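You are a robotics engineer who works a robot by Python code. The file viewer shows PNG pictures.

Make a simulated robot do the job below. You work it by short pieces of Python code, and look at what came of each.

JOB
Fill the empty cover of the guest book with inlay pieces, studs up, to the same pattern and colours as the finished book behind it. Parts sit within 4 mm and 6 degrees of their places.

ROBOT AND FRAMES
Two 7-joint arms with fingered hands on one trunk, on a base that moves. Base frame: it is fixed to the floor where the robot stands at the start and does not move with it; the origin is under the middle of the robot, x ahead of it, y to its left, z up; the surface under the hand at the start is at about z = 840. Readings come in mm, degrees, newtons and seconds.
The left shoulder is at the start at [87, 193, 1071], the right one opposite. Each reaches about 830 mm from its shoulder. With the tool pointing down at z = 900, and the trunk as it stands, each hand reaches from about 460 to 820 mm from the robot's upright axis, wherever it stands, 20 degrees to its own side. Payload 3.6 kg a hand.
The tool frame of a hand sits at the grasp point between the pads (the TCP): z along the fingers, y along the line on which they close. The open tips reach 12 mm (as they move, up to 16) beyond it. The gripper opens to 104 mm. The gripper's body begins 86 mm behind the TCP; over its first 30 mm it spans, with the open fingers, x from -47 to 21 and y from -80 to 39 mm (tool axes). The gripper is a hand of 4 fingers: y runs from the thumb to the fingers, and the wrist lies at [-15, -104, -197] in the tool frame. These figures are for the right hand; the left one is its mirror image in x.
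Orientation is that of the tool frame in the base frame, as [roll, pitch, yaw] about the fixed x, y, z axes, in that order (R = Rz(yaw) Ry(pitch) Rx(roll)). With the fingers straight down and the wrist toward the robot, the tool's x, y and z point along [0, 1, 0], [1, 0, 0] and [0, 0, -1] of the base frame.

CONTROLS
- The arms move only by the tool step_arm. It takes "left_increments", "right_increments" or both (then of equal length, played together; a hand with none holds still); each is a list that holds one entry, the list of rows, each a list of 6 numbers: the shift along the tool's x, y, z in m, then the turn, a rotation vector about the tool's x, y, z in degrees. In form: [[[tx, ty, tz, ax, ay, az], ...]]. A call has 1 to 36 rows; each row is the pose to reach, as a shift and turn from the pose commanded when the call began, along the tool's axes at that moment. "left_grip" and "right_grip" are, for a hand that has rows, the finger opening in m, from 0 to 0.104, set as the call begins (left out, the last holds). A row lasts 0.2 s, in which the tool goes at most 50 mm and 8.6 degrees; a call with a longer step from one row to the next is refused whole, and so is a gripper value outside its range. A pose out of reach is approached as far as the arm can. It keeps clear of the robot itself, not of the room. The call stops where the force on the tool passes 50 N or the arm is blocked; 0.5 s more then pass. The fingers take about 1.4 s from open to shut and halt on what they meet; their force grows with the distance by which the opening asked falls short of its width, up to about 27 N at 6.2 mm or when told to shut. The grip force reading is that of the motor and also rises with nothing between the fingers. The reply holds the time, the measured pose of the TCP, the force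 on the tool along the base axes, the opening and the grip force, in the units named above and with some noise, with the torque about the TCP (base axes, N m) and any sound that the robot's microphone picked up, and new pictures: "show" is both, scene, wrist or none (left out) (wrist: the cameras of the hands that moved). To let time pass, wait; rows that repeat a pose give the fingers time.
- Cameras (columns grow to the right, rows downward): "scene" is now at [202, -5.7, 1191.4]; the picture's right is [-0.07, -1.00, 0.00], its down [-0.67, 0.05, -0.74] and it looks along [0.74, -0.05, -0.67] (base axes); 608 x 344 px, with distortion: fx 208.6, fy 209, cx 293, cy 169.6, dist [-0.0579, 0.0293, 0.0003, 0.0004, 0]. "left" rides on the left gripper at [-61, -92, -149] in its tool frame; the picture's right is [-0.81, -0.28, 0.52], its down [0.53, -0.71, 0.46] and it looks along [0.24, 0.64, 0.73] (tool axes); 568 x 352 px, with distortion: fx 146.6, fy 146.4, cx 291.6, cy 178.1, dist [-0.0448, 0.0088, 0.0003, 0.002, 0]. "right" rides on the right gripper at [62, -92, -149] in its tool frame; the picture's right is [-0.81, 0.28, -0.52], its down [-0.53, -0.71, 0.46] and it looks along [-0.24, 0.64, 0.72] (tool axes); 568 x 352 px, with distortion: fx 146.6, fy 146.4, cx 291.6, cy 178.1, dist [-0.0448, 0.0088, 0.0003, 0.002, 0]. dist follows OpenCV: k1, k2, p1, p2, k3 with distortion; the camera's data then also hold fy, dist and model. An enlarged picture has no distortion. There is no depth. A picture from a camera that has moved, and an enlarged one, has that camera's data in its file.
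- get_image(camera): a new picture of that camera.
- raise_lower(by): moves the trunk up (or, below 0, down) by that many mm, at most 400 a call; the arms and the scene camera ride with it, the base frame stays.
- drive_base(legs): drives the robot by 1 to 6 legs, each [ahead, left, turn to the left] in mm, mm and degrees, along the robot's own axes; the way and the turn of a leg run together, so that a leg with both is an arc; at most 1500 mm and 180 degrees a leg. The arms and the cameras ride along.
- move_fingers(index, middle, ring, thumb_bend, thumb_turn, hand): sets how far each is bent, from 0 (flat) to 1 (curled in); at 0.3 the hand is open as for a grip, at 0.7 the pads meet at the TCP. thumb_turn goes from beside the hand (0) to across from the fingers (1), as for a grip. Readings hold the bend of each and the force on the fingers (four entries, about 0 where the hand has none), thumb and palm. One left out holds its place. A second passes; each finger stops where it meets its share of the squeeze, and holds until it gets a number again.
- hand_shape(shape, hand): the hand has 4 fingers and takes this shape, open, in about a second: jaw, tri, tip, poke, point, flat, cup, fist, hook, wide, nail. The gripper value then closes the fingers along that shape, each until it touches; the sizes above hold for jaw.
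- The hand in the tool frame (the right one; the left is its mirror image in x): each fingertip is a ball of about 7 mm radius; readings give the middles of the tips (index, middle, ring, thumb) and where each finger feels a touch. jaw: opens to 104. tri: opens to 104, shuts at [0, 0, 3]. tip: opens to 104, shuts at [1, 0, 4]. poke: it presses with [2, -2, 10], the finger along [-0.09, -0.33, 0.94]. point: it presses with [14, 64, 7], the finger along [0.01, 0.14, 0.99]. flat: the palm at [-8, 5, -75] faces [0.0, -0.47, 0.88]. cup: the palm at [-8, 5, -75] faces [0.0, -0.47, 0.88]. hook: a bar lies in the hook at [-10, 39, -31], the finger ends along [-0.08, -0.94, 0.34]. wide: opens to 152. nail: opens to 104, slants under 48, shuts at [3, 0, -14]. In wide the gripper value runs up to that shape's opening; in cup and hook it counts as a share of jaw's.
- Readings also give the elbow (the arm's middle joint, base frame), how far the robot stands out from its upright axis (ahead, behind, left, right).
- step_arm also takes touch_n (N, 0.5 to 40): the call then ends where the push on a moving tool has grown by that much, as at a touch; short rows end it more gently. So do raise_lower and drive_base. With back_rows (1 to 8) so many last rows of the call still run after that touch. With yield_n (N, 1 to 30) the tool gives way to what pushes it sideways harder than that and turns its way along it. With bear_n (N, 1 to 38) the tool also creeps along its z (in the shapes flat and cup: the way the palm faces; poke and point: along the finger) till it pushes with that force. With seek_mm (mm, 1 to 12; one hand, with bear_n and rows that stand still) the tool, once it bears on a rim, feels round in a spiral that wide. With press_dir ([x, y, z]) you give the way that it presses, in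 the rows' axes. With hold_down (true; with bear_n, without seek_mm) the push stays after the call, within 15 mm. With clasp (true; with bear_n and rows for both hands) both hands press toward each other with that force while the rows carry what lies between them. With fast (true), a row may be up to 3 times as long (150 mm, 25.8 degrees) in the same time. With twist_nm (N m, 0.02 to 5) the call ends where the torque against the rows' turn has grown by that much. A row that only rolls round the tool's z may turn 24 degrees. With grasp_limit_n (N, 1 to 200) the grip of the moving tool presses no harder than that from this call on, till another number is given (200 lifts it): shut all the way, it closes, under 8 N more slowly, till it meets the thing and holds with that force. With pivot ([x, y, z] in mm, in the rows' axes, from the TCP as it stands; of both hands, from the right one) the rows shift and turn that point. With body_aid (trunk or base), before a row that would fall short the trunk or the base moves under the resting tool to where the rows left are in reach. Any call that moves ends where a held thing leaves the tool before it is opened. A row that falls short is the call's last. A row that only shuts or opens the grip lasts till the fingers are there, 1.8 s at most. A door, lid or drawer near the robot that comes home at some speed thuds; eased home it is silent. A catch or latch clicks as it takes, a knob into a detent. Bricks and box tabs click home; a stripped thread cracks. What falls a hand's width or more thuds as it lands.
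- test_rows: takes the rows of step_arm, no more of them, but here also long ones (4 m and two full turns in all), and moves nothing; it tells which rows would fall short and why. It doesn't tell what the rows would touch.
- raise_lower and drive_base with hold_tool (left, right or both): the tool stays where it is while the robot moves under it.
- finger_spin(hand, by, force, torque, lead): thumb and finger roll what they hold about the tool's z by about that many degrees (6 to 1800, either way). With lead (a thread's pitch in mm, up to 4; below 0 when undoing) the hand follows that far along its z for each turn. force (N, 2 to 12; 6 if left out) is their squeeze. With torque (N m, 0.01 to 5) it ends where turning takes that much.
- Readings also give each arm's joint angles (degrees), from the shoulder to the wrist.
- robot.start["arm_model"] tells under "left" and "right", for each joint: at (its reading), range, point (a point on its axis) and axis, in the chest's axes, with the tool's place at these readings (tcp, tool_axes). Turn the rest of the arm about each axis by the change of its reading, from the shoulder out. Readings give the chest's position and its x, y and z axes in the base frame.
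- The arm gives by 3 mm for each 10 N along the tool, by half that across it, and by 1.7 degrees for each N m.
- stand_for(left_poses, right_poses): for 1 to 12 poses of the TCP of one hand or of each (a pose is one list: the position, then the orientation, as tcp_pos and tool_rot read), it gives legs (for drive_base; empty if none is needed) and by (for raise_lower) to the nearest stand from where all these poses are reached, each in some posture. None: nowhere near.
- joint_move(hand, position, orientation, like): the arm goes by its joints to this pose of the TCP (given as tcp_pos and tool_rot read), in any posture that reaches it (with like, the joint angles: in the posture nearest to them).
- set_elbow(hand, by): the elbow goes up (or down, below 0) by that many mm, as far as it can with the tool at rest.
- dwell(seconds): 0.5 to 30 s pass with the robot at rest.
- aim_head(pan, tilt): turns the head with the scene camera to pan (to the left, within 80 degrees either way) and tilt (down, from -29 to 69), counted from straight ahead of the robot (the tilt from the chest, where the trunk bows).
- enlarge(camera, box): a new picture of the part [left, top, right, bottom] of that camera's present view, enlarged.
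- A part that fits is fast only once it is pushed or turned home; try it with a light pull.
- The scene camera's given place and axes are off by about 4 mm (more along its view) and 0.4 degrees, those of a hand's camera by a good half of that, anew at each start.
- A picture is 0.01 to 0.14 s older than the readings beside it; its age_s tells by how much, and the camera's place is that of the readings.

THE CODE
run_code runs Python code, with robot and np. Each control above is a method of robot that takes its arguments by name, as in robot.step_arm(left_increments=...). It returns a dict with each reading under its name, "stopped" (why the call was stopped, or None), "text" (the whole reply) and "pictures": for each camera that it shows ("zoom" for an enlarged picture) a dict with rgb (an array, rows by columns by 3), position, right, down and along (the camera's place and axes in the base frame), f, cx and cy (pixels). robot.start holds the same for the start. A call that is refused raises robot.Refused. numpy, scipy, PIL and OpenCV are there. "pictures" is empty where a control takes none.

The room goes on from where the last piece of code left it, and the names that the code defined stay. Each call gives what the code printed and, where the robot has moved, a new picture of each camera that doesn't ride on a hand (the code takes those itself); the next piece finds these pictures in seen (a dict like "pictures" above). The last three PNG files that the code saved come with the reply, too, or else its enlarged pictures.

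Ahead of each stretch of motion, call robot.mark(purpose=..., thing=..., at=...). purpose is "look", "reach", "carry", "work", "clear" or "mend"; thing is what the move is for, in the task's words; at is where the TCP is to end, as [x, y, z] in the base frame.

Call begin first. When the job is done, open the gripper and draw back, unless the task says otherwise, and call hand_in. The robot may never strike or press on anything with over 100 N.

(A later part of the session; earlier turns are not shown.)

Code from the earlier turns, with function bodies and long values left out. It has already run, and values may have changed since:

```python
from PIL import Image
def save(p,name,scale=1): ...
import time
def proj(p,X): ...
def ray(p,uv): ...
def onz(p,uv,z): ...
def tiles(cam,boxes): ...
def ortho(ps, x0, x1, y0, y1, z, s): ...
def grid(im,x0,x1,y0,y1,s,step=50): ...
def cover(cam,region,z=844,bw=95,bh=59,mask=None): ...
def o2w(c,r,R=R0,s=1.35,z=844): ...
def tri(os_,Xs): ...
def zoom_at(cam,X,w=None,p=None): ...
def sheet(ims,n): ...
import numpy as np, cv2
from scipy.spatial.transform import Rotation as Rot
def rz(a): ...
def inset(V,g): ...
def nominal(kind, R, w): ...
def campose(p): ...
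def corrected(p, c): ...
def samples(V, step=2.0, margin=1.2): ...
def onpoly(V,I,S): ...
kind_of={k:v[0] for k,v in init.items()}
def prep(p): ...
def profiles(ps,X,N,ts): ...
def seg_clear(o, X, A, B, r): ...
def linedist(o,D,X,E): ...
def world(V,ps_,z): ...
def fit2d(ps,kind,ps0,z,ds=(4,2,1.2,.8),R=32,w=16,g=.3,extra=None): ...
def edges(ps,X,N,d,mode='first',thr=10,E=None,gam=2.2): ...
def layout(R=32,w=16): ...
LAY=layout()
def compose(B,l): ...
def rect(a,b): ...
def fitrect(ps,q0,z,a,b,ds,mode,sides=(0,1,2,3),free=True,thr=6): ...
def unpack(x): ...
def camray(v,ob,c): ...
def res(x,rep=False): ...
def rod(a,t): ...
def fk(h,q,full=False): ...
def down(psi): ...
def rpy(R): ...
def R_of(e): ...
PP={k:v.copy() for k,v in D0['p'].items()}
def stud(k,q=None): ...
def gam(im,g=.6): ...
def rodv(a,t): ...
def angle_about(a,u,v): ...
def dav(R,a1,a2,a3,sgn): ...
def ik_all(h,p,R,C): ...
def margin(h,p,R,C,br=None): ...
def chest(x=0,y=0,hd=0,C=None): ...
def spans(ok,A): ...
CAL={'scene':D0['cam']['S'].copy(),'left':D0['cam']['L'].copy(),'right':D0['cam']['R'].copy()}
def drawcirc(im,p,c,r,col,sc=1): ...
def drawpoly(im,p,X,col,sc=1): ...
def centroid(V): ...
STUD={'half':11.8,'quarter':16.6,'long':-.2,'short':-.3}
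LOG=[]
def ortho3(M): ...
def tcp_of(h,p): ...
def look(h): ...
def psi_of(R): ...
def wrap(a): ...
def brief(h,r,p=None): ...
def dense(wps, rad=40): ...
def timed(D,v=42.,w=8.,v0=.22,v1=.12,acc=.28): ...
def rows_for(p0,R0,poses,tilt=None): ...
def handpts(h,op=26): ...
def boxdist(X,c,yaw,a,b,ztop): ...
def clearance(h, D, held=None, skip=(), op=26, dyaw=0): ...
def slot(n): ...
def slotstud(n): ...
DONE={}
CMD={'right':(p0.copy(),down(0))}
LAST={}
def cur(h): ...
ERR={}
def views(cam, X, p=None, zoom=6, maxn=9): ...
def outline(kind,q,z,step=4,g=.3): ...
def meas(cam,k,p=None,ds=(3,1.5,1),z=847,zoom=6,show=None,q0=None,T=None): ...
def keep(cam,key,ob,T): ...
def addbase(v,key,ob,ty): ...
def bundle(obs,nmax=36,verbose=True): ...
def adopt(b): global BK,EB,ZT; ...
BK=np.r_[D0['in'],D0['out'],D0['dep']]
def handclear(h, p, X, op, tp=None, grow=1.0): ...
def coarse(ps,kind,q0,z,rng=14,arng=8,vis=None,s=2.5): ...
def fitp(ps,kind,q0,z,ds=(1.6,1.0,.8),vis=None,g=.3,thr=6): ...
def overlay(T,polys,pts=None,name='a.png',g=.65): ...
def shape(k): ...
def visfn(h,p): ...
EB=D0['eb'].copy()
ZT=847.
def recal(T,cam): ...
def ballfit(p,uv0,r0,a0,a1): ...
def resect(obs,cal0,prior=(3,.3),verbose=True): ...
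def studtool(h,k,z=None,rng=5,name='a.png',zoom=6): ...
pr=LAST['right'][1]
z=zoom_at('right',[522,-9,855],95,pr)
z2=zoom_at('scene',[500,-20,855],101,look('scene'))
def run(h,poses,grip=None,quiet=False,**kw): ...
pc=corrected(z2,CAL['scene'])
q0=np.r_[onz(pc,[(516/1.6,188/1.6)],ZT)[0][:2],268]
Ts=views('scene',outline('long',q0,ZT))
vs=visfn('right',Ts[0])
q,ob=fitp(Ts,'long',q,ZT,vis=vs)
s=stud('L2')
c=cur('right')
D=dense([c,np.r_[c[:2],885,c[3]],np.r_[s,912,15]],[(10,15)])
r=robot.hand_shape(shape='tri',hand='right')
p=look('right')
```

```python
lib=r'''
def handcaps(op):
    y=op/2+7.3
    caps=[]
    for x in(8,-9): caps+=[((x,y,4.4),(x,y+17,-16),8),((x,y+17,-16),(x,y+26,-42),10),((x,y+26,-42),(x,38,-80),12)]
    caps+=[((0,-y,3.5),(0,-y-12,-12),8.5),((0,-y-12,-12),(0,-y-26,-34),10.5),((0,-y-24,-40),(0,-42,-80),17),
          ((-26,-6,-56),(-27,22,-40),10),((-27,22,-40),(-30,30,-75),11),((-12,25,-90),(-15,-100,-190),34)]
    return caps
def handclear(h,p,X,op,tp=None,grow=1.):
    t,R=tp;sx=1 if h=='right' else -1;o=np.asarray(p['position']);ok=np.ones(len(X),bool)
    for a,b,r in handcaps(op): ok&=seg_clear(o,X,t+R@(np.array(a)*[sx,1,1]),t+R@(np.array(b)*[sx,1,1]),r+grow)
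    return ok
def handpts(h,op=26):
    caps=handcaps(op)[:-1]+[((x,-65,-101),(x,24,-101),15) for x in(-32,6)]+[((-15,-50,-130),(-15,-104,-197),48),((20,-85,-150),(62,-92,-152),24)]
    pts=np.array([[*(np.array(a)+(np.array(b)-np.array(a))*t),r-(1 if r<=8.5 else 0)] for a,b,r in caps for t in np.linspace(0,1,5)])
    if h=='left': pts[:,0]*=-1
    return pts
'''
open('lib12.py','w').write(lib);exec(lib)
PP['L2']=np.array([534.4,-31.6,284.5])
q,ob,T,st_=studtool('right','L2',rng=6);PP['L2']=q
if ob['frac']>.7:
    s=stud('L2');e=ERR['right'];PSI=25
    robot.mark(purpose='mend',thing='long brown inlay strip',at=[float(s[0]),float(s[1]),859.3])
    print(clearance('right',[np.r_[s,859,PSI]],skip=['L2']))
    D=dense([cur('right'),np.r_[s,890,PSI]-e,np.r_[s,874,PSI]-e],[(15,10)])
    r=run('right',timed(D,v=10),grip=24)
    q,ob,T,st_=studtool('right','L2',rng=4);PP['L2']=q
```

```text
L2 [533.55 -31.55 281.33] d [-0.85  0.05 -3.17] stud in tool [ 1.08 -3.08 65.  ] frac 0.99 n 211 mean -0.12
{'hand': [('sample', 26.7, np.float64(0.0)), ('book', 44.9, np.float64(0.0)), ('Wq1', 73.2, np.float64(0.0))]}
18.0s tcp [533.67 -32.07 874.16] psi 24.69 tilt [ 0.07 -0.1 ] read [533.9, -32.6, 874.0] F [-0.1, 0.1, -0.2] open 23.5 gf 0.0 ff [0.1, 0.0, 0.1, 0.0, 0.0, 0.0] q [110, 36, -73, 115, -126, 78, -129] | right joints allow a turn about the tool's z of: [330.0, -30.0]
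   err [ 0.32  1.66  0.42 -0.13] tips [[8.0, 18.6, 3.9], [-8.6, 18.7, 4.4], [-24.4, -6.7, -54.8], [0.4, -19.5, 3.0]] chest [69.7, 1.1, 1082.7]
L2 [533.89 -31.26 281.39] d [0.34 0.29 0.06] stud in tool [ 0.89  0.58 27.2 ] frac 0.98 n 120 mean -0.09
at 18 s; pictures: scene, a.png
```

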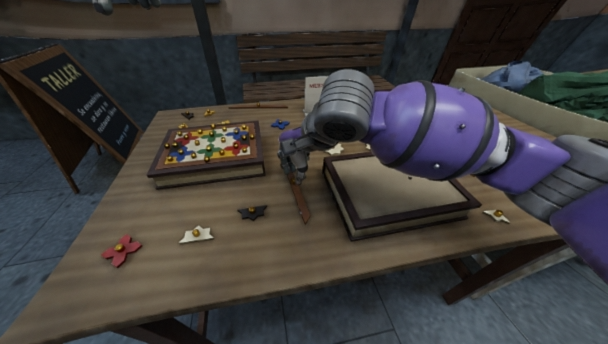

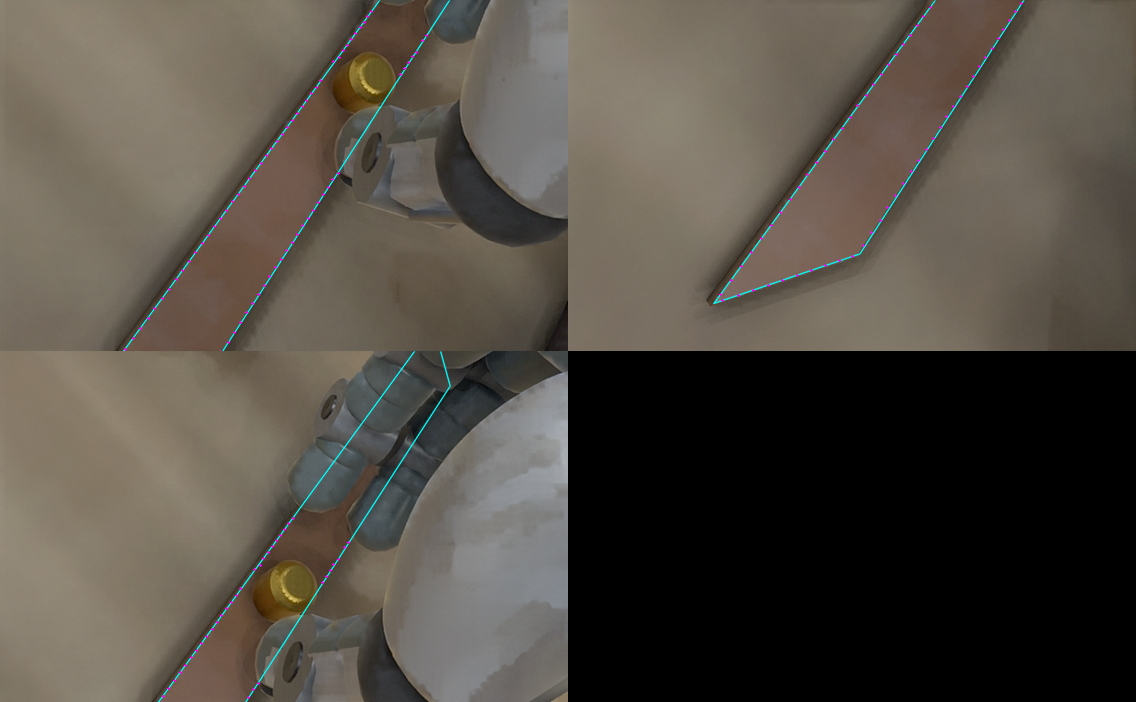

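```python
GO={'right':np.array([-.3,1.2]),'left':np.array([.3,1.2])}
def descend_pick(h,k,st_,zt=12.0):
    tp,Rt=tcp_of(h,LAST[h][1]);c=cur(h);dv=Rt@(st_-np.r_[GO[h],zt]);tgt=c+np.r_[dv,0]
    D=dense([c,np.r_[tgt[:2],c[2]-5,c[3]],tgt],[(4,4)]);rows=timed(D,v=5,v0=.8,v1=.3,acc=.5)
    return run(h,rows,touch_n=3)
r=descend_pick('right','L2',st_)
q,ob,T,st_=studtool('right','L2',rng=0,name=None);PP['L2']=q
if abs(st_[0]+.3)<2 and not r['stopped']:
    r=run('right',[cur('right')],grip=0,grasp_limit_n=5)
    q,ob,T,st_=studtool('right','L2',rng=4)
```

```text
19.1s tcp [532.73 -33.19 857.98] psi 24.66 tilt [0.06 0.08] read [533.1, -33.3, 859.1] F [-0.2, 0.2, 1.1] open 23.0 gf 0.0 ff [0.1, 0.0, 0.1, 0.0, 1.0, 0.0] q [108, 37, -74, 115, -128, 77, -129] | right_touch: [None, None, None, [3.9, -22.7, 12.5]] | right joints allow a turn about the tool's z of: [330.0, -30.0]
   err [ 0.43 -0.25 -0.55 -0.17] tips [[8.0, 18.6, 3.9], [-8.6, 18.7, 4.4], [-24.4, -6.7, -54.8], [0.4, -19.5, 3.0]] chest [69.6, 1.1, 1082.7]
L2 [533.72 -31.52 281.37] d [-0.17 -0.26 -0.03] stud in tool [ 1.29  1.63 11.03] frac 0.89 n 93 mean -0.12
20.6s tcp [532.57 -33.32 858.04] psi 24.66 tilt [0.03 0.07] read [532.9, -33.4, 859.2] F [1.1, 0.4, 1.9] open 2.3 gf 4.9 ff [5.2, 2.8, 0.0, 0.0, 5.4, 0.0] q [108, 37, -74, 115, -128, 77, -129] | left_mean force: [-0.02, 0.11, -0.04] | right_mean force: [0.0, -0.07, 1.18] | right_touch: [[5.9, 7.0, 5.9], [-3.1, 6.0, 3.8], None, [0.2, -4.1, 3.7]] | right joints allow a turn about the tool's z of: [330.0, -30.0]
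   err [ 0.28 -0.38 -0.49 -0.17] tips [[9.0, 9.7, 4.1], [-8.0, 7.4, 4.7], [-25.2, -7.2, -59.8], [-0.4, -10.8, 2.8]] chest [69.6, 1.1, 1082.7]
L2 [533.44 -31.54 281.47] d [-0.29 -0.02  0.11] stud in tool [ 1.44  1.56 11.09] frac 0.94 n 96 mean -0.11
at 21 s; pictures: scene, a.png
```

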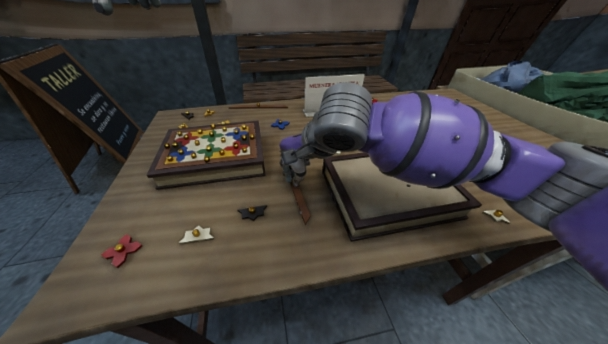

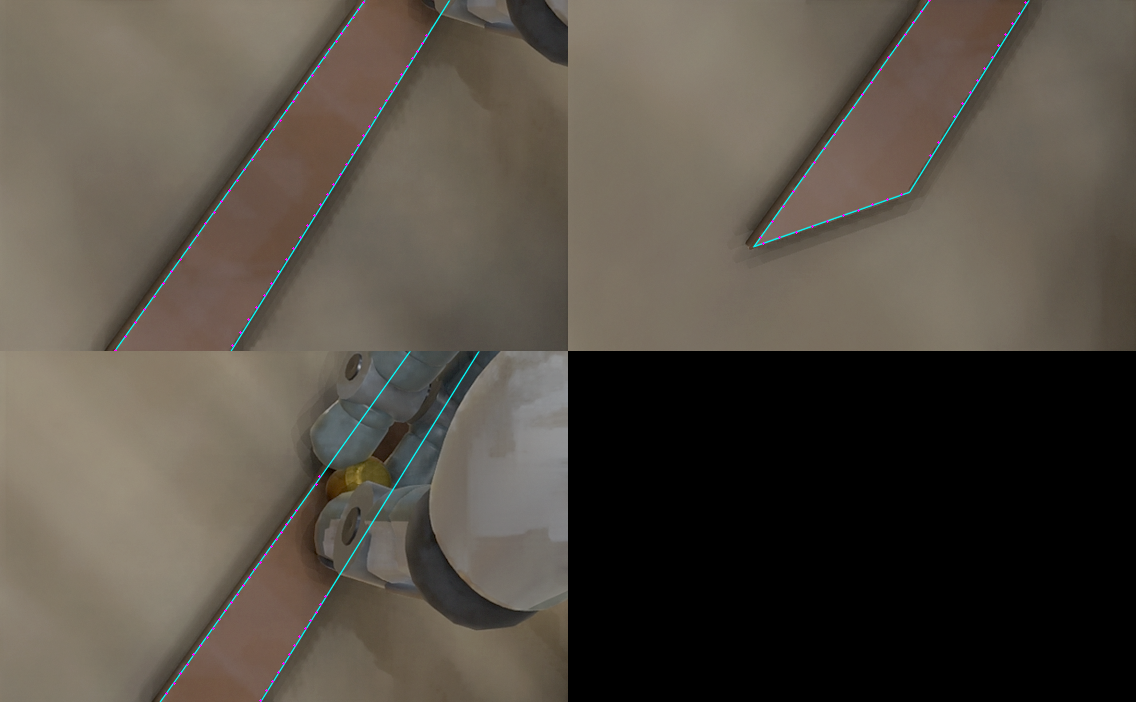

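```python
lib=r'''
HELD={}
def note_held(h,k,q,z=None,ztool=11.7):
    # piece pose in the tool frame from a fit made on the plane z, slid along the sight line to ztool
    z=ZT if z is None else z;p=LAST[h][1];tp,Rt=tcp_of(h,p);o=(corrected(p,CAL[h])['position']-tp)@Rt
    s=(np.r_[stud(k,q),z]-tp)@Rt;s=o+(s-o)*(ztool-o[2])/(s[2]-o[2])
    HELD[h]=dict(k=k,s=s,R=Rt.T@rz(q[2]),dyaw=wrap(q[2]-psi_of(Rt)));print('held',k,s.round(2),round(HELD[h]['dyaw'],2))
def tcp_for(h,q,ztop,near):
    # TCP [x,y,z,psi] that puts the held piece at pose q with its top at ztop; psi nearest to near
    H=HELD[h];per={'star':45,'cross':90}.get(kind_of[H['k']],360);psi=q[2]-H['dyaw'];psi=near+(psi-near+per/2)%per-per/2
    return np.r_[np.r_[stud(H['k'],q),ztop]-down(psi)@H['s'],psi]
def offs(n,dx=0,dy=0,da=0):
    l=LAY[n];return compose(EB[:3],(l[1]+dx,l[2]+dy,l[3]+da))
'''
open('lib13.py','w').write(lib);exec(lib)
PP['L2']=q;note_held('right','L2',q)
ZS=EB[3]-BK[4]+6;print('seated top',ZS)
c=cur('right');tg=tcp_for('right',offs('far',-3),ZS+10,-70);print(tg)
robot.mark(purpose='carry',thing='long brown inlay strip',at=[float(v) for v in tg[:3]-[0,0,10]])
D=dense([c,np.r_[c[:2],935,c[3]],np.r_[tg[:2],935,tg[3]],tg],[(30,35),(35,14)])
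print(clearance('right',D,held='L2',op=4,dyaw=HELD['right']['dyaw']));rows=timed(D,v=35);print(len(rows))
print(robot.test_rows(right_increments=[rows_for(*CMD['right'],rows)])['text'].split('\n')[0])
```

```text
held L2 [ 1.21  1.91 11.7 ] -103.18
seated top 890.8358868099649
[ 556.25962149 -230.09297593  912.53588681  -70.23150323]
{'hand': [('book', 10.7, np.float64(1.0)), ('sample', 32.7, np.float64(0.0)), ('Wq1', 83.3, np.float64(0.0))], 'piece': [('book', 4.1, np.float64(1.0)), ('Wq1', 15.9, np.float64(0.0)), ('sample', 44.8, np.float64(0.0))]}
17
every row is in reach
at 21 s; pictures: scene
```

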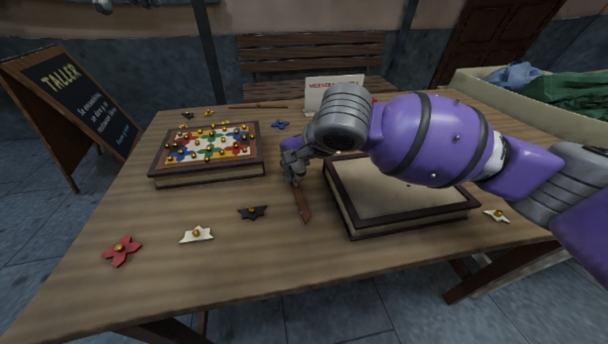

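```python
tg[2]+=4
D=dense([c,np.r_[c[:2],938,c[3]],np.r_[tg[:2],938,tg[3]],tg],[(30,35),(35,14)]);rows=timed(D,v=35)
r=run('right',rows);pr=LAST['right'][1];save(pr,'a.png',2)
def heldpose(h):
    tp,Rt=tcp_of(h,LAST[h][1]);H=HELD[h];s=tp+Rt@H['s'];R=Rt@H['R'];a=np.degrees(np.arctan2(R[1,0],R[0,0]))
    return np.r_[s[:2]-rz(a)[:2,:2]@[STUD.get(kind_of[H['k']],0),0],a],s[2]
qh,zh=heldpose('right');print(qh,zh)
X=np.vstack([outline('long',qh,zh),onpoly(world(rect(*BK[:2]),EB[:3],EB[3]),*samples(rect(*BK[:2]),8))[0]])
vis=visfn('right',corrected(pr,CAL['right']));T=views('right',X[vis(X)],pr,4)
overlay(T,[world(shape('L2'),qh,zh),world(rect(*BK[:2]),EB[:3],EB[3]),world(rect(*BK[2:4]),EB[:3],EB[3])],name='b.png')
```

```text
24.5s tcp [ 553.61 -230.02  916.37] psi -70.18 tilt [-0.14 -0.  ] read [555.8, -229.4, 914.1] F [0.0, -0.1, 0.0] open 1.5 gf 5.1 ff [4.7, 3.7, 0.0, 0.0, 5.8, 0.0] q [140, 40, -104, 102, -107, 107, -53] | right_touch: [[4.9, 5.0, 4.1], [-4.7, 5.9, 5.4], None, [0.2, -3.9, 3.5]] | right joints allow a turn about the tool's z of: [240.0, -100.0]
   err [-2.65  0.07 -0.17  0.06] tips [[8.6, 7.3, 5.5], [-8.0, 7.4, 4.7], [-25.9, -3.6, -63.6], [-0.4, -10.8, 2.8]] chest [69.2, -0.3, 1082.4]
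[ 555.16278286 -231.43112779 -173.35769317] 904.6657307394419
at 24 s; pictures: scene, a.png, b.png
```

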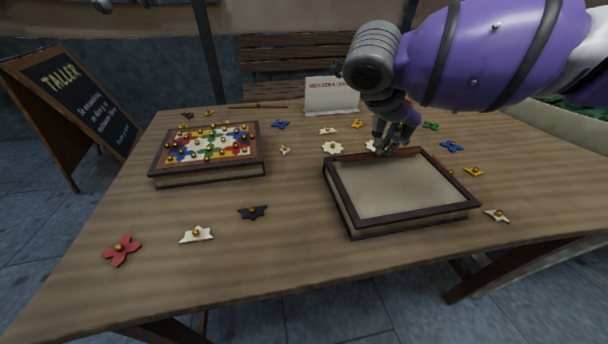

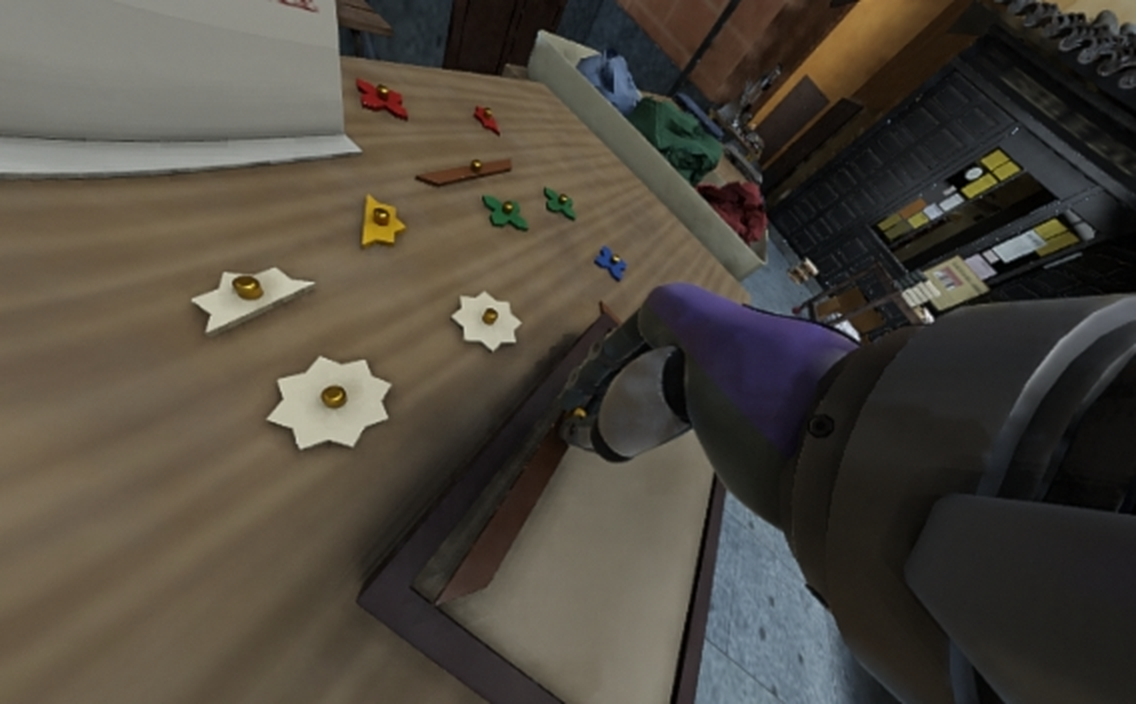

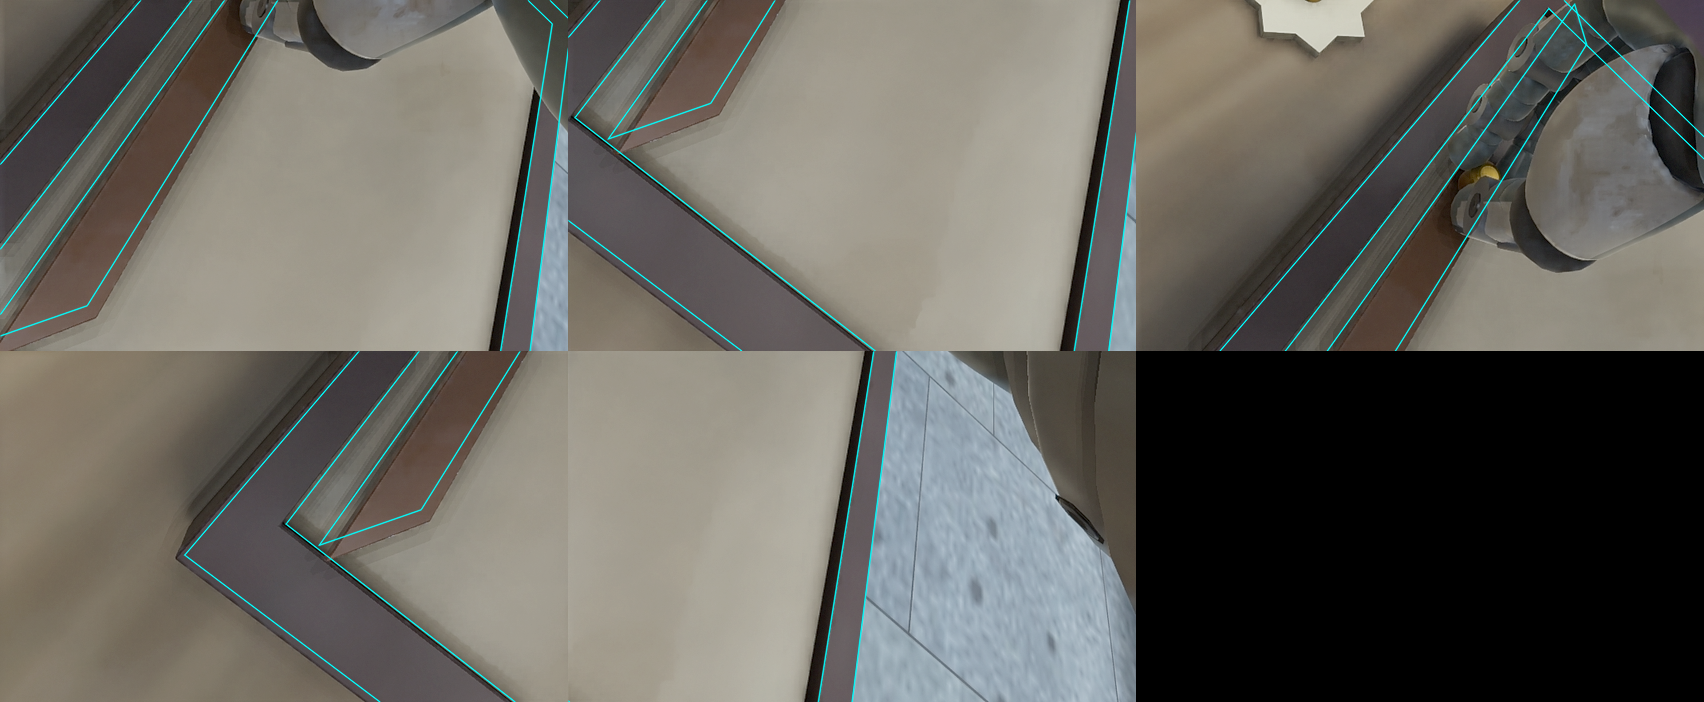

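```python
lib=r'''
from scipy.optimize._numdiff import approx_derivative
def armclear(h,o,X):
    r,pw=LAST[h];t,R=tcp_of(h,pw);sx=1 if h=='right' else -1;W=t+R@[-15*sx,-104,-197];E=np.array(r[h+'_elbow']);ok=np.ones(len(X),bool)
    for a,b,rad in[(W,E,62),(t+R@[-12*sx,-30,-110],W,50),(t+R@[20*sx,-85,-150],t+R@[62*sx,-92,-155],24)]: ok&=seg_clear(o,X,a,b,rad)
    return ok
def pose3(kind,v,V):
    # v: stud x,y, top z, yaw, tilt about x, tilt about y
    R=Rot.from_rotvec(np.radians([v[4],v[5],0])).as_matrix()@rz(v[3])
    return np.c_[V-[STUD.get(kind,0),0],np.zeros(len(V))]@R.T+v[:3],R
def v_of(k,q,z): return np.r_[stud(k,q),z,q[2],0,0]
def q_of(k,v): return np.r_[v[:2]-rz(v[3])[:2,:2]@[STUD.get(kind_of[k],0),0],v[3]]
def hidden_by(o,X,Vw,th=6,grow=.6):
    ok=np.ones(len(X),bool);c=Vw.mean(0);n=np.linalg.svd(Vw-c)[2][2];n=n*np.sign(n[2]);P2=Vw[:,:2].astype(np.float32)
    for dz in(0,th/2,th):
        t=((c-n*dz-o)@n)/((X-o)@n);Y=o+(X-o)*t[:,None]
        for i in np.where((t<1.001)&ok&(np.abs(Y[:,:2]-c[:2]).max(1)<125))[0]:
            if cv2.pointPolygonTest(P2,(float(Y[i,0]),float(Y[i,1])),True)>-grow: ok[i]=False
    return ~ok
GI=.36
def grab(h,cams,extra=(),zoom=None,held=None):
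    Vs={}
    for cam in cams:
        p=LAST[cam][1] if cam in LAST and cam==h else look(cam);pc=corrected(p,CAL[cam])
        X=[onpoly(world(rect(*BK[2:4]),EB[:3],EB[3]),*samples(rect(*BK[2:4]),8))[0]]+[outline(kind_of[k],PP[k],ZS if k in DONE else ZT,6) for k in extra]
        X=np.vstack(X);ok=visfn(h,pc)(X)
        if cam!=h: ok&=armclear(h,pc['position'],X)
        T=views(cam,X[ok],p,zoom or (3.2 if cam==h else 4.5),8) if ok.sum()>3 else []
        if held is not None:
            X=outline(kind_of[HELD[h]['k']],*held);ok=visfn(h,pc)(X)
            if cam!=h: ok&=armclear(h,pc['position'],X)
            if ok.sum()>3: T=T+views(cam,X[ok],p,6,3)
        if T: Vs[cam]=T
    return Vs
def setcam(T,c):
    out=[]
    for t_ in T:
        prep(t_);z=dict(t_);z['position']=t_['raw'][0];z['right'],z['down'],z['along']=t_['raw'][1].T;out.append(corrected(z,c))
    return out
def solve(h,Vs,v0=None,placed=(),ds=(3,2,1.2,.8),vsd=(3,3,.7,4,2,2),c0=None,psd=.3,verbose=True,name='a.png',k=None,bookfree=False):
    cams=list(Vs);k=k or (HELD[h]['k'] if v0 is not None else None);placed=[p for p in placed if p!=k]
    nc=6*len(cams);x0=np.concatenate([CAL[c] for c in cams]+([v0] if k else [])+[PP[p] for p in placed]+([BK] if bookfree else [])).astype(float);nv=nc+(6 if k else 0)
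    sd=np.concatenate([np.repeat([1.5,.2],3) for c in cams]+([vsd] if k else [])+[[psd,psd,psd*(2 if kind_of[p] not in('long','short') else .5)] for p in placed]+([np.full(5,.5)] if bookfree else []))
    x=x0.copy()
    if c0:
        for i,c in enumerate(cams):
            if c in c0: x[6*i:6*i+6]=c0[c]
    SH={p:inset(nominal(kind_of[p],32,16),GI) for p in list(placed)+([k] if k else [])}
    def geo(x,key):
        bk=x[-5:] if bookfree else BK
        if key=='in': return world(rect(*bk[:2])[::-1],EB[:3],EB[3])
        if key=='out': return world(rect(*bk[2:4]),EB[:3],EB[3])
        if key=='floor': return world(rect(*bk[:2]),EB[:3],EB[3]-bk[4])
        if key==k: return pose3(kind_of[k],x[nc:nc+6],SH[k])[0]
        j=nv+3*placed.index(key);return world(SH[key],x[j:j+3],ZS if key in DONE else ZT)
    keys=['in','out']+(['floor'] if bookfree else [])+list(placed)+([k] if k else [])
    for it,d in enumerate(ds):
        obs=[]
        for i,c in enumerate(cams):
            T=setcam(Vs[c],x[6*i:6*i+6]);o,M=campose(T[0]);vis=visfn(h,T[0])
            for key in keys:
                Vw=geo(x,key);I,S=samples(Vw,4 if key in('in','out','floor') else 2.5 if len(Vw)==4 else 1.5,1.3);X,E=onpoly(Vw,I,S);N=np.c_[E[:,1],-E[:,0],0*E[:,0]]
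                ok=vis(X)
                if c!=h: ok&=armclear(h,o,X)
                D=o-X;ws=6*(D*N).sum(1)/D[:,2]
                if key=='floor': ok&=ws<-1.5
                elif key in('in','out') or key==k or key not in DONE: ok&=~((ws>.12)&(ws<.9))
                for p in list(DONE)+([k] if k and k not in DONE else []):
                    if p==k: s0=x[nc:nc+3]
                    else: s0=np.r_[stud(p),ZS]
                    ok&=seg_clear(o,X,s0+[0,0,1],s0+[0,0,8],7.2)
                if key not in DONE and key in placed: s0=np.r_[stud(key),ZT];ok&=seg_clear(o,X,s0+[0,0,1],s0+[0,0,8],7.2)
                if k and key!=k and x[nc+2]>ZS+1: u=np.where(ok)[0];ok[u[hidden_by(o,X[u],geo(x,k),grow=d)]]=False
                if ok.sum()<3: continue
                t_,Sg=edges(T,X[ok],N[ok],d if key not in DONE else min(d,1.6),E=E[ok],thr=6);f=np.isfinite(t_)
                if f.sum()<3: continue
                Y=(X[ok]+N[ok]*t_[:,None])[f];dd=(Y-o)@M;dd/=np.linalg.norm(dd,axis=1,keepdims=True)
                obs.append(dict(i=i,cam=c,key=key,raw=Vs[c][0]['raw'],d=dd,I=I[ok][f],S=S[ok][f],Y=Y,nv=ok.sum(),w=min(1.3,330/np.linalg.norm(X.mean(0)-o)*(1.3 if c=='scene' else 1))))
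        def f(x,split=False):
            G={key:geo(x,key) for key in keys};Rc=[Rot.from_rotvec(np.radians(x[6*i+3:6*i+6])).as_matrix() for i in range(len(cams))];out=[]
            for ob in obs:
                i=ob['i'];oo,M=ob['raw'];out.append(linedist(oo+M@x[6*i:6*i+3],ob['d']@(M@Rc[i]).T,*onpoly(G[ob['key']],ob['I'],ob['S']))*ob['w'])
            return out if split else np.concatenate(out)
        sc=max(.13,d/6)
        for j in range(8):
            r=f(x);J=approx_derivative(f,x,method='2-point',abs_step=1e-4,f0=r);w=1/(1+(r/sc)**2)/.45**2
            A=J.T@(J*w[:,None])+np.diag(1/sd**2);dx=-np.linalg.solve(A,J.T@(w*r)+(x-x0)/sd**2);x=x+dx
            if abs(dx).max()<.01: break
    cov=np.sqrt(np.diag(np.linalg.inv(A)));rs=f(x,True)
    out=dict(c={c:x[6*i:6*i+6] for i,c in enumerate(cams)},v=x[nc:nc+6] if k else None,p={p:x[nv+3*j:nv+3*j+3] for j,p in enumerate(placed)},sd=cov[nc:nc+6],obs=obs,res=rs,bk=x[-5:],
             psd={p:cov[nv+3*j:nv+3*j+3] for j,p in enumerate(placed)})
    if h in cams:
        o,M=campose(setcam(Vs[h][:1],out['c'][h])[0]);c=CAL[h];M0=M@Rot.from_rotvec(np.radians(c[3:])).as_matrix().T;o0=o-M0@c[:3]
        out['tcp']=tcp_of(h,dict(position=o0,right=M0[:,0],down=M0[:,1],along=M0[:,2]))
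    if verbose:
        for c in cams: print(' ',c,'dc',(out['c'][c]-CAL[c]).round(2),' '.join('%s %d/%d %+.2f'%(ob['key'],(abs(r)<.3).sum(),ob['nv'],np.median(r)) for ob,r in zip(obs,rs) if ob['cam']==c))
        if 'tcp' in out:
            t,R=out['tcp'];print('  true tcp',t.round(2),'psi %.2f'%psi_of(R),'minus cmd',(t-CMD[h][0]).round(2),round(wrap(psi_of(R)-psi_of(CMD[h][1])),2))
            if k: print('  held',k,out['v'].round(2),'sd',out['sd'].round(2),'in tool',((out['v'][:3]-t)@R).round(2),round(wrap(out['v'][3]-psi_of(R)),2))
    if name:
        ims=[]
        for i,c in enumerate(cams):
            T=setcam(Vs[c],x[6*i:6*i+6]);zz=x[nc+2] if k else EB[3];R_=(EB[0]-115,EB[0]+115,EB[1]-145,EB[1]+145);s=2.75;im=gam(ortho(T,*R_,zz,s),.65).copy();o=T[0]['position']
            px=lambda X:(lambda Y:np.c_[(R_[3]-Y[:,1])*s-.5,(R_[1]-Y[:,0])*s-.5])(o+(X-o)*((zz-o[2])/(X[:,2:]-o[2])))
            for key in keys:
                if key in DONE or key in('in','out',k): cv2.polylines(im,[np.round(px(geo(x,key))*16).astype(np.int32)],True,(0,255,255) if key!=k else (255,255,0),1,cv2.LINE_AA,4)
            for ob,r in zip(obs,rs):
                if ob['i']==i:
                    for uv,e in zip(px(ob['Y']),r):
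                        if abs(e)>.3: cv2.circle(im,tuple(np.round(uv).astype(int)),1,(255,0,255),-1)
            ims.append(im)
        Image.fromarray(sheet(ims,2)).save(name)
    return out
def inbook(k,q,n):
    l=LAY[n];per={'star':45,'cross':90}.get(kind_of[k],360);d=(stud(k,q)-slotstud(n))@rz(EB[2])[:2,:2]
    return np.r_[d,(q[2]-EB[2]-l[3]+per/2)%per-per/2]
'''
open('lib14.py','w').write(lib);exec(lib)
Vs=grab('right',['right','scene'],extra=['St1','St2'],held=(qh,zh))
vis=visfn('right',Vs['right'][0]);q1=coarse(Vs['right'],'long',qh,zh,3,4,vis);print(q1-qh)
t=time.time();S_=solve('right',Vs,v_of('L2',q1,zh),placed=['St1','St2'],bookfree=True);print(time.time()-t,S_['bk'],inbook('L2',q_of('L2',S_['v']),'far'),{k:(v-PP[k]).round(2) for k,v in S_['p'].items()})
```

```text
[-0.8  1.2  1.5]
  right dc [ 0.89  0.58  1.34  0.01 -0.06  0.01] in 66/75 -0.09 out 51/110 -0.01 floor 34/40 -0.07 St1 112/112 +0.08 St2 98/98 -0.01 L2 61/80 +0.00
  scene dc [ 0.25 -0.1   0.05 -0.02 -0.02 -0.  ] in 136/136 +0.06 out 192/195 +0.00 floor 40/43 +0.06 St1 112/112 +0.02 St2 29/29 -0.01 L2 75/147 -0.02
  true tcp [ 552.7  -231.04  915.51] psi -70.15 minus cmd [-3.56 -0.95 -1.03] 0.08
  held L2 [ 5.5414e+02 -2.3190e+02  9.0590e+02 -1.7179e+02 -6.0000e-02  1.1000e-01] sd [0.14 0.23 0.17 0.1  0.16 0.72] in tool [1.08 1.31 9.6 ] -101.64
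3.9181160926818848 [ 80.67788903 112.61358855  94.07931451 125.929877     5.5596182 ] [-6.92796998  0.03298451  1.6242777 ] {'St1': array([-0.2 ,  0.11,  0.02]), 'St2': array([-0.13,  0.09, -0.01])}
at 24 s; pictures: a.png
```

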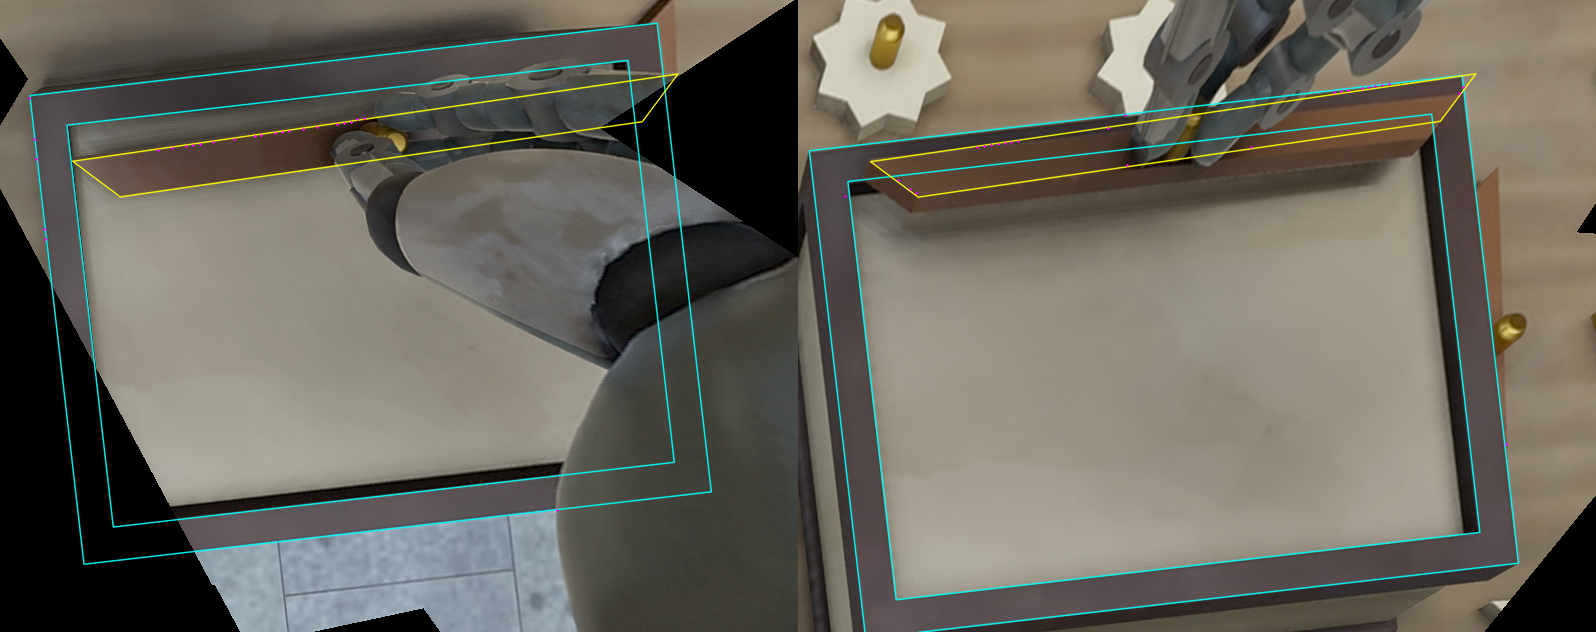

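```python
BK=np.array([80.62,112.62,94.02,126.0,5.56]);ZS=EB[3]-BK[4]+6
best=None
for tx in(1.5,2.5,3.5):
    v=v_of('L2',qh,zh);v[4]=tx;v[3]+=0.3
    s_=solve('right',Vs,v,ds=(3,2,1.2,.8),vsd=(3,3,1,4,3,3),c0=S_['c'],verbose=False,name=None)
    n=sum((abs(r)<.3).sum() for ob,r in zip(s_['obs'],s_['res']) if ob['key']=='L2');print(tx,n,s_['v'].round(2))
    if best is None or n>best[0]: best=(n,s_)
S_=solve('right',Vs,best[1]['v'],ds=(1.2,.8),vsd=(3,3,1,4,3,3),c0=S_['c']);print(inbook('L2',q_of('L2',S_['v']),'far'))
```

```text
1.5 139 [ 554.03 -231.71  905.81 -172.5     2.89   -1.95]
2.5 135 [ 554.05 -231.73  905.85 -172.48    2.84   -1.59]
3.5 134 [ 554.05 -231.72  905.87 -172.52    2.98   -2.01]
  right dc [ 0.98  0.89  1.22  0.06 -0.08  0.02] in 65/74 -0.05 out 52/110 -0.02 L2 58/80 -0.06
  scene dc [ 0.14  0.23  0.11  0.02 -0.01 -0.02] in 136/138 +0.04 out 186/190 +0.02 L2 72/148 -0.08
  true tcp [ 552.59 -230.91  915.5 ] psi -70.13 minus cmd [-3.67 -0.82 -1.04] 0.1
  held L2 [ 554.02 -231.7   905.89 -172.51    2.85   -1.95] sd [0.13 0.22 0.16 0.1  0.14 0.76] in tool [1.08 1.23 9.61] -102.38
[-7.022019    0.24593773  0.90770458]
at 24 s; pictures: a.png
```

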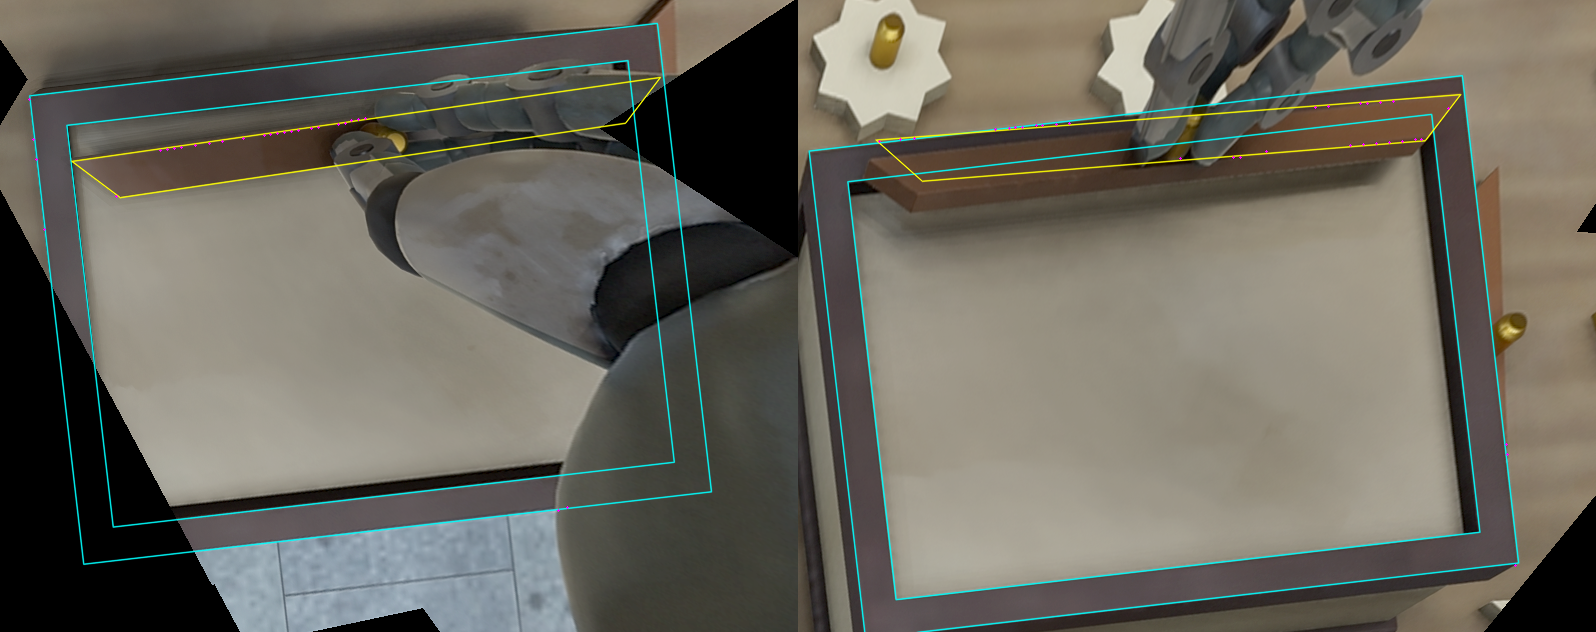

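```python
src=open('lib14.py').read()
src=src.replace("                if f.sum()<3: continue\n","""                if key in SH and f.sum()>=3:
                    Ci=profiles(T,X[ok]+N[ok]*(np.nan_to_num(t_)[:,None]-.9),N[ok],np.array([-.2,0,.2]))[0].mean(1);f&=colour_ok(key,Ci)
                if f.sum()<3: continue
""")
src+='''
def colour_ok(k,C):
    C=np.maximum(C,0)+3;a=np.log(C[:,0]/C[:,1]);b=np.log(C[:,2]/C[:,1]);c=k[0]
    if c=='L' or k in('S1','S2'): return (a>.2)&(b<-.05)&(a<.9)
    if c=='W' or k[:2]=='St': return (abs(a)<.13)&(b>-.3)&(b<.1)&(C[:,1]>60)
    if c=='Y': return (b<-.5)&(a>0)&(a<.5)
    if c=='R': return a>.55
    if c=='G': return a<-.25
    if c=='B': return (b>.3)&(a<-.1)
    if c=='K': return (abs(a)<.2)&(b>-.12)&(b<.45)&(C[:,1]<110)
'''
open('lib14.py','w').write(src);exec(src)
v=S_['v'].copy();v[2]=S_['tcp'][0][2]-11.8;v[4]=1.5;v[5]=0;v[0]=554.5;v[1]=-233.2;v[3]=-172.2
S_=solve('right',Vs,v,ds=(2,1.5,1,.8),vsd=(3,3,.6,4,3,2),c0=S_['c']);print(inbook('L2',q_of('L2',S_['v']),'far'))
```

```text
right dc [ 0.9   0.89  1.27  0.05 -0.07  0.01] in 64/74 -0.05 out 51/110 -0.02 L2 57/81 -0.05
  scene dc [ 0.14  0.24  0.16  0.02 -0.01 -0.02] in 136/136 +0.04 out 199/204 +0.02 L2 146/153 -0.02
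  true tcp [ 552.59 -230.91  915.44] psi -70.13 minus cmd [-3.67 -0.82 -1.1 ] 0.1
  held L2 [ 553.62 -231.79  904.12 -172.09    1.05    1.95] sd [0.13 0.2  0.13 0.09 0.11 0.5 ] in tool [ 0.68  1.19 11.32] -101.96
[-7.42917233  0.201225    1.32601744]
at 24 s; pictures: a.png
```

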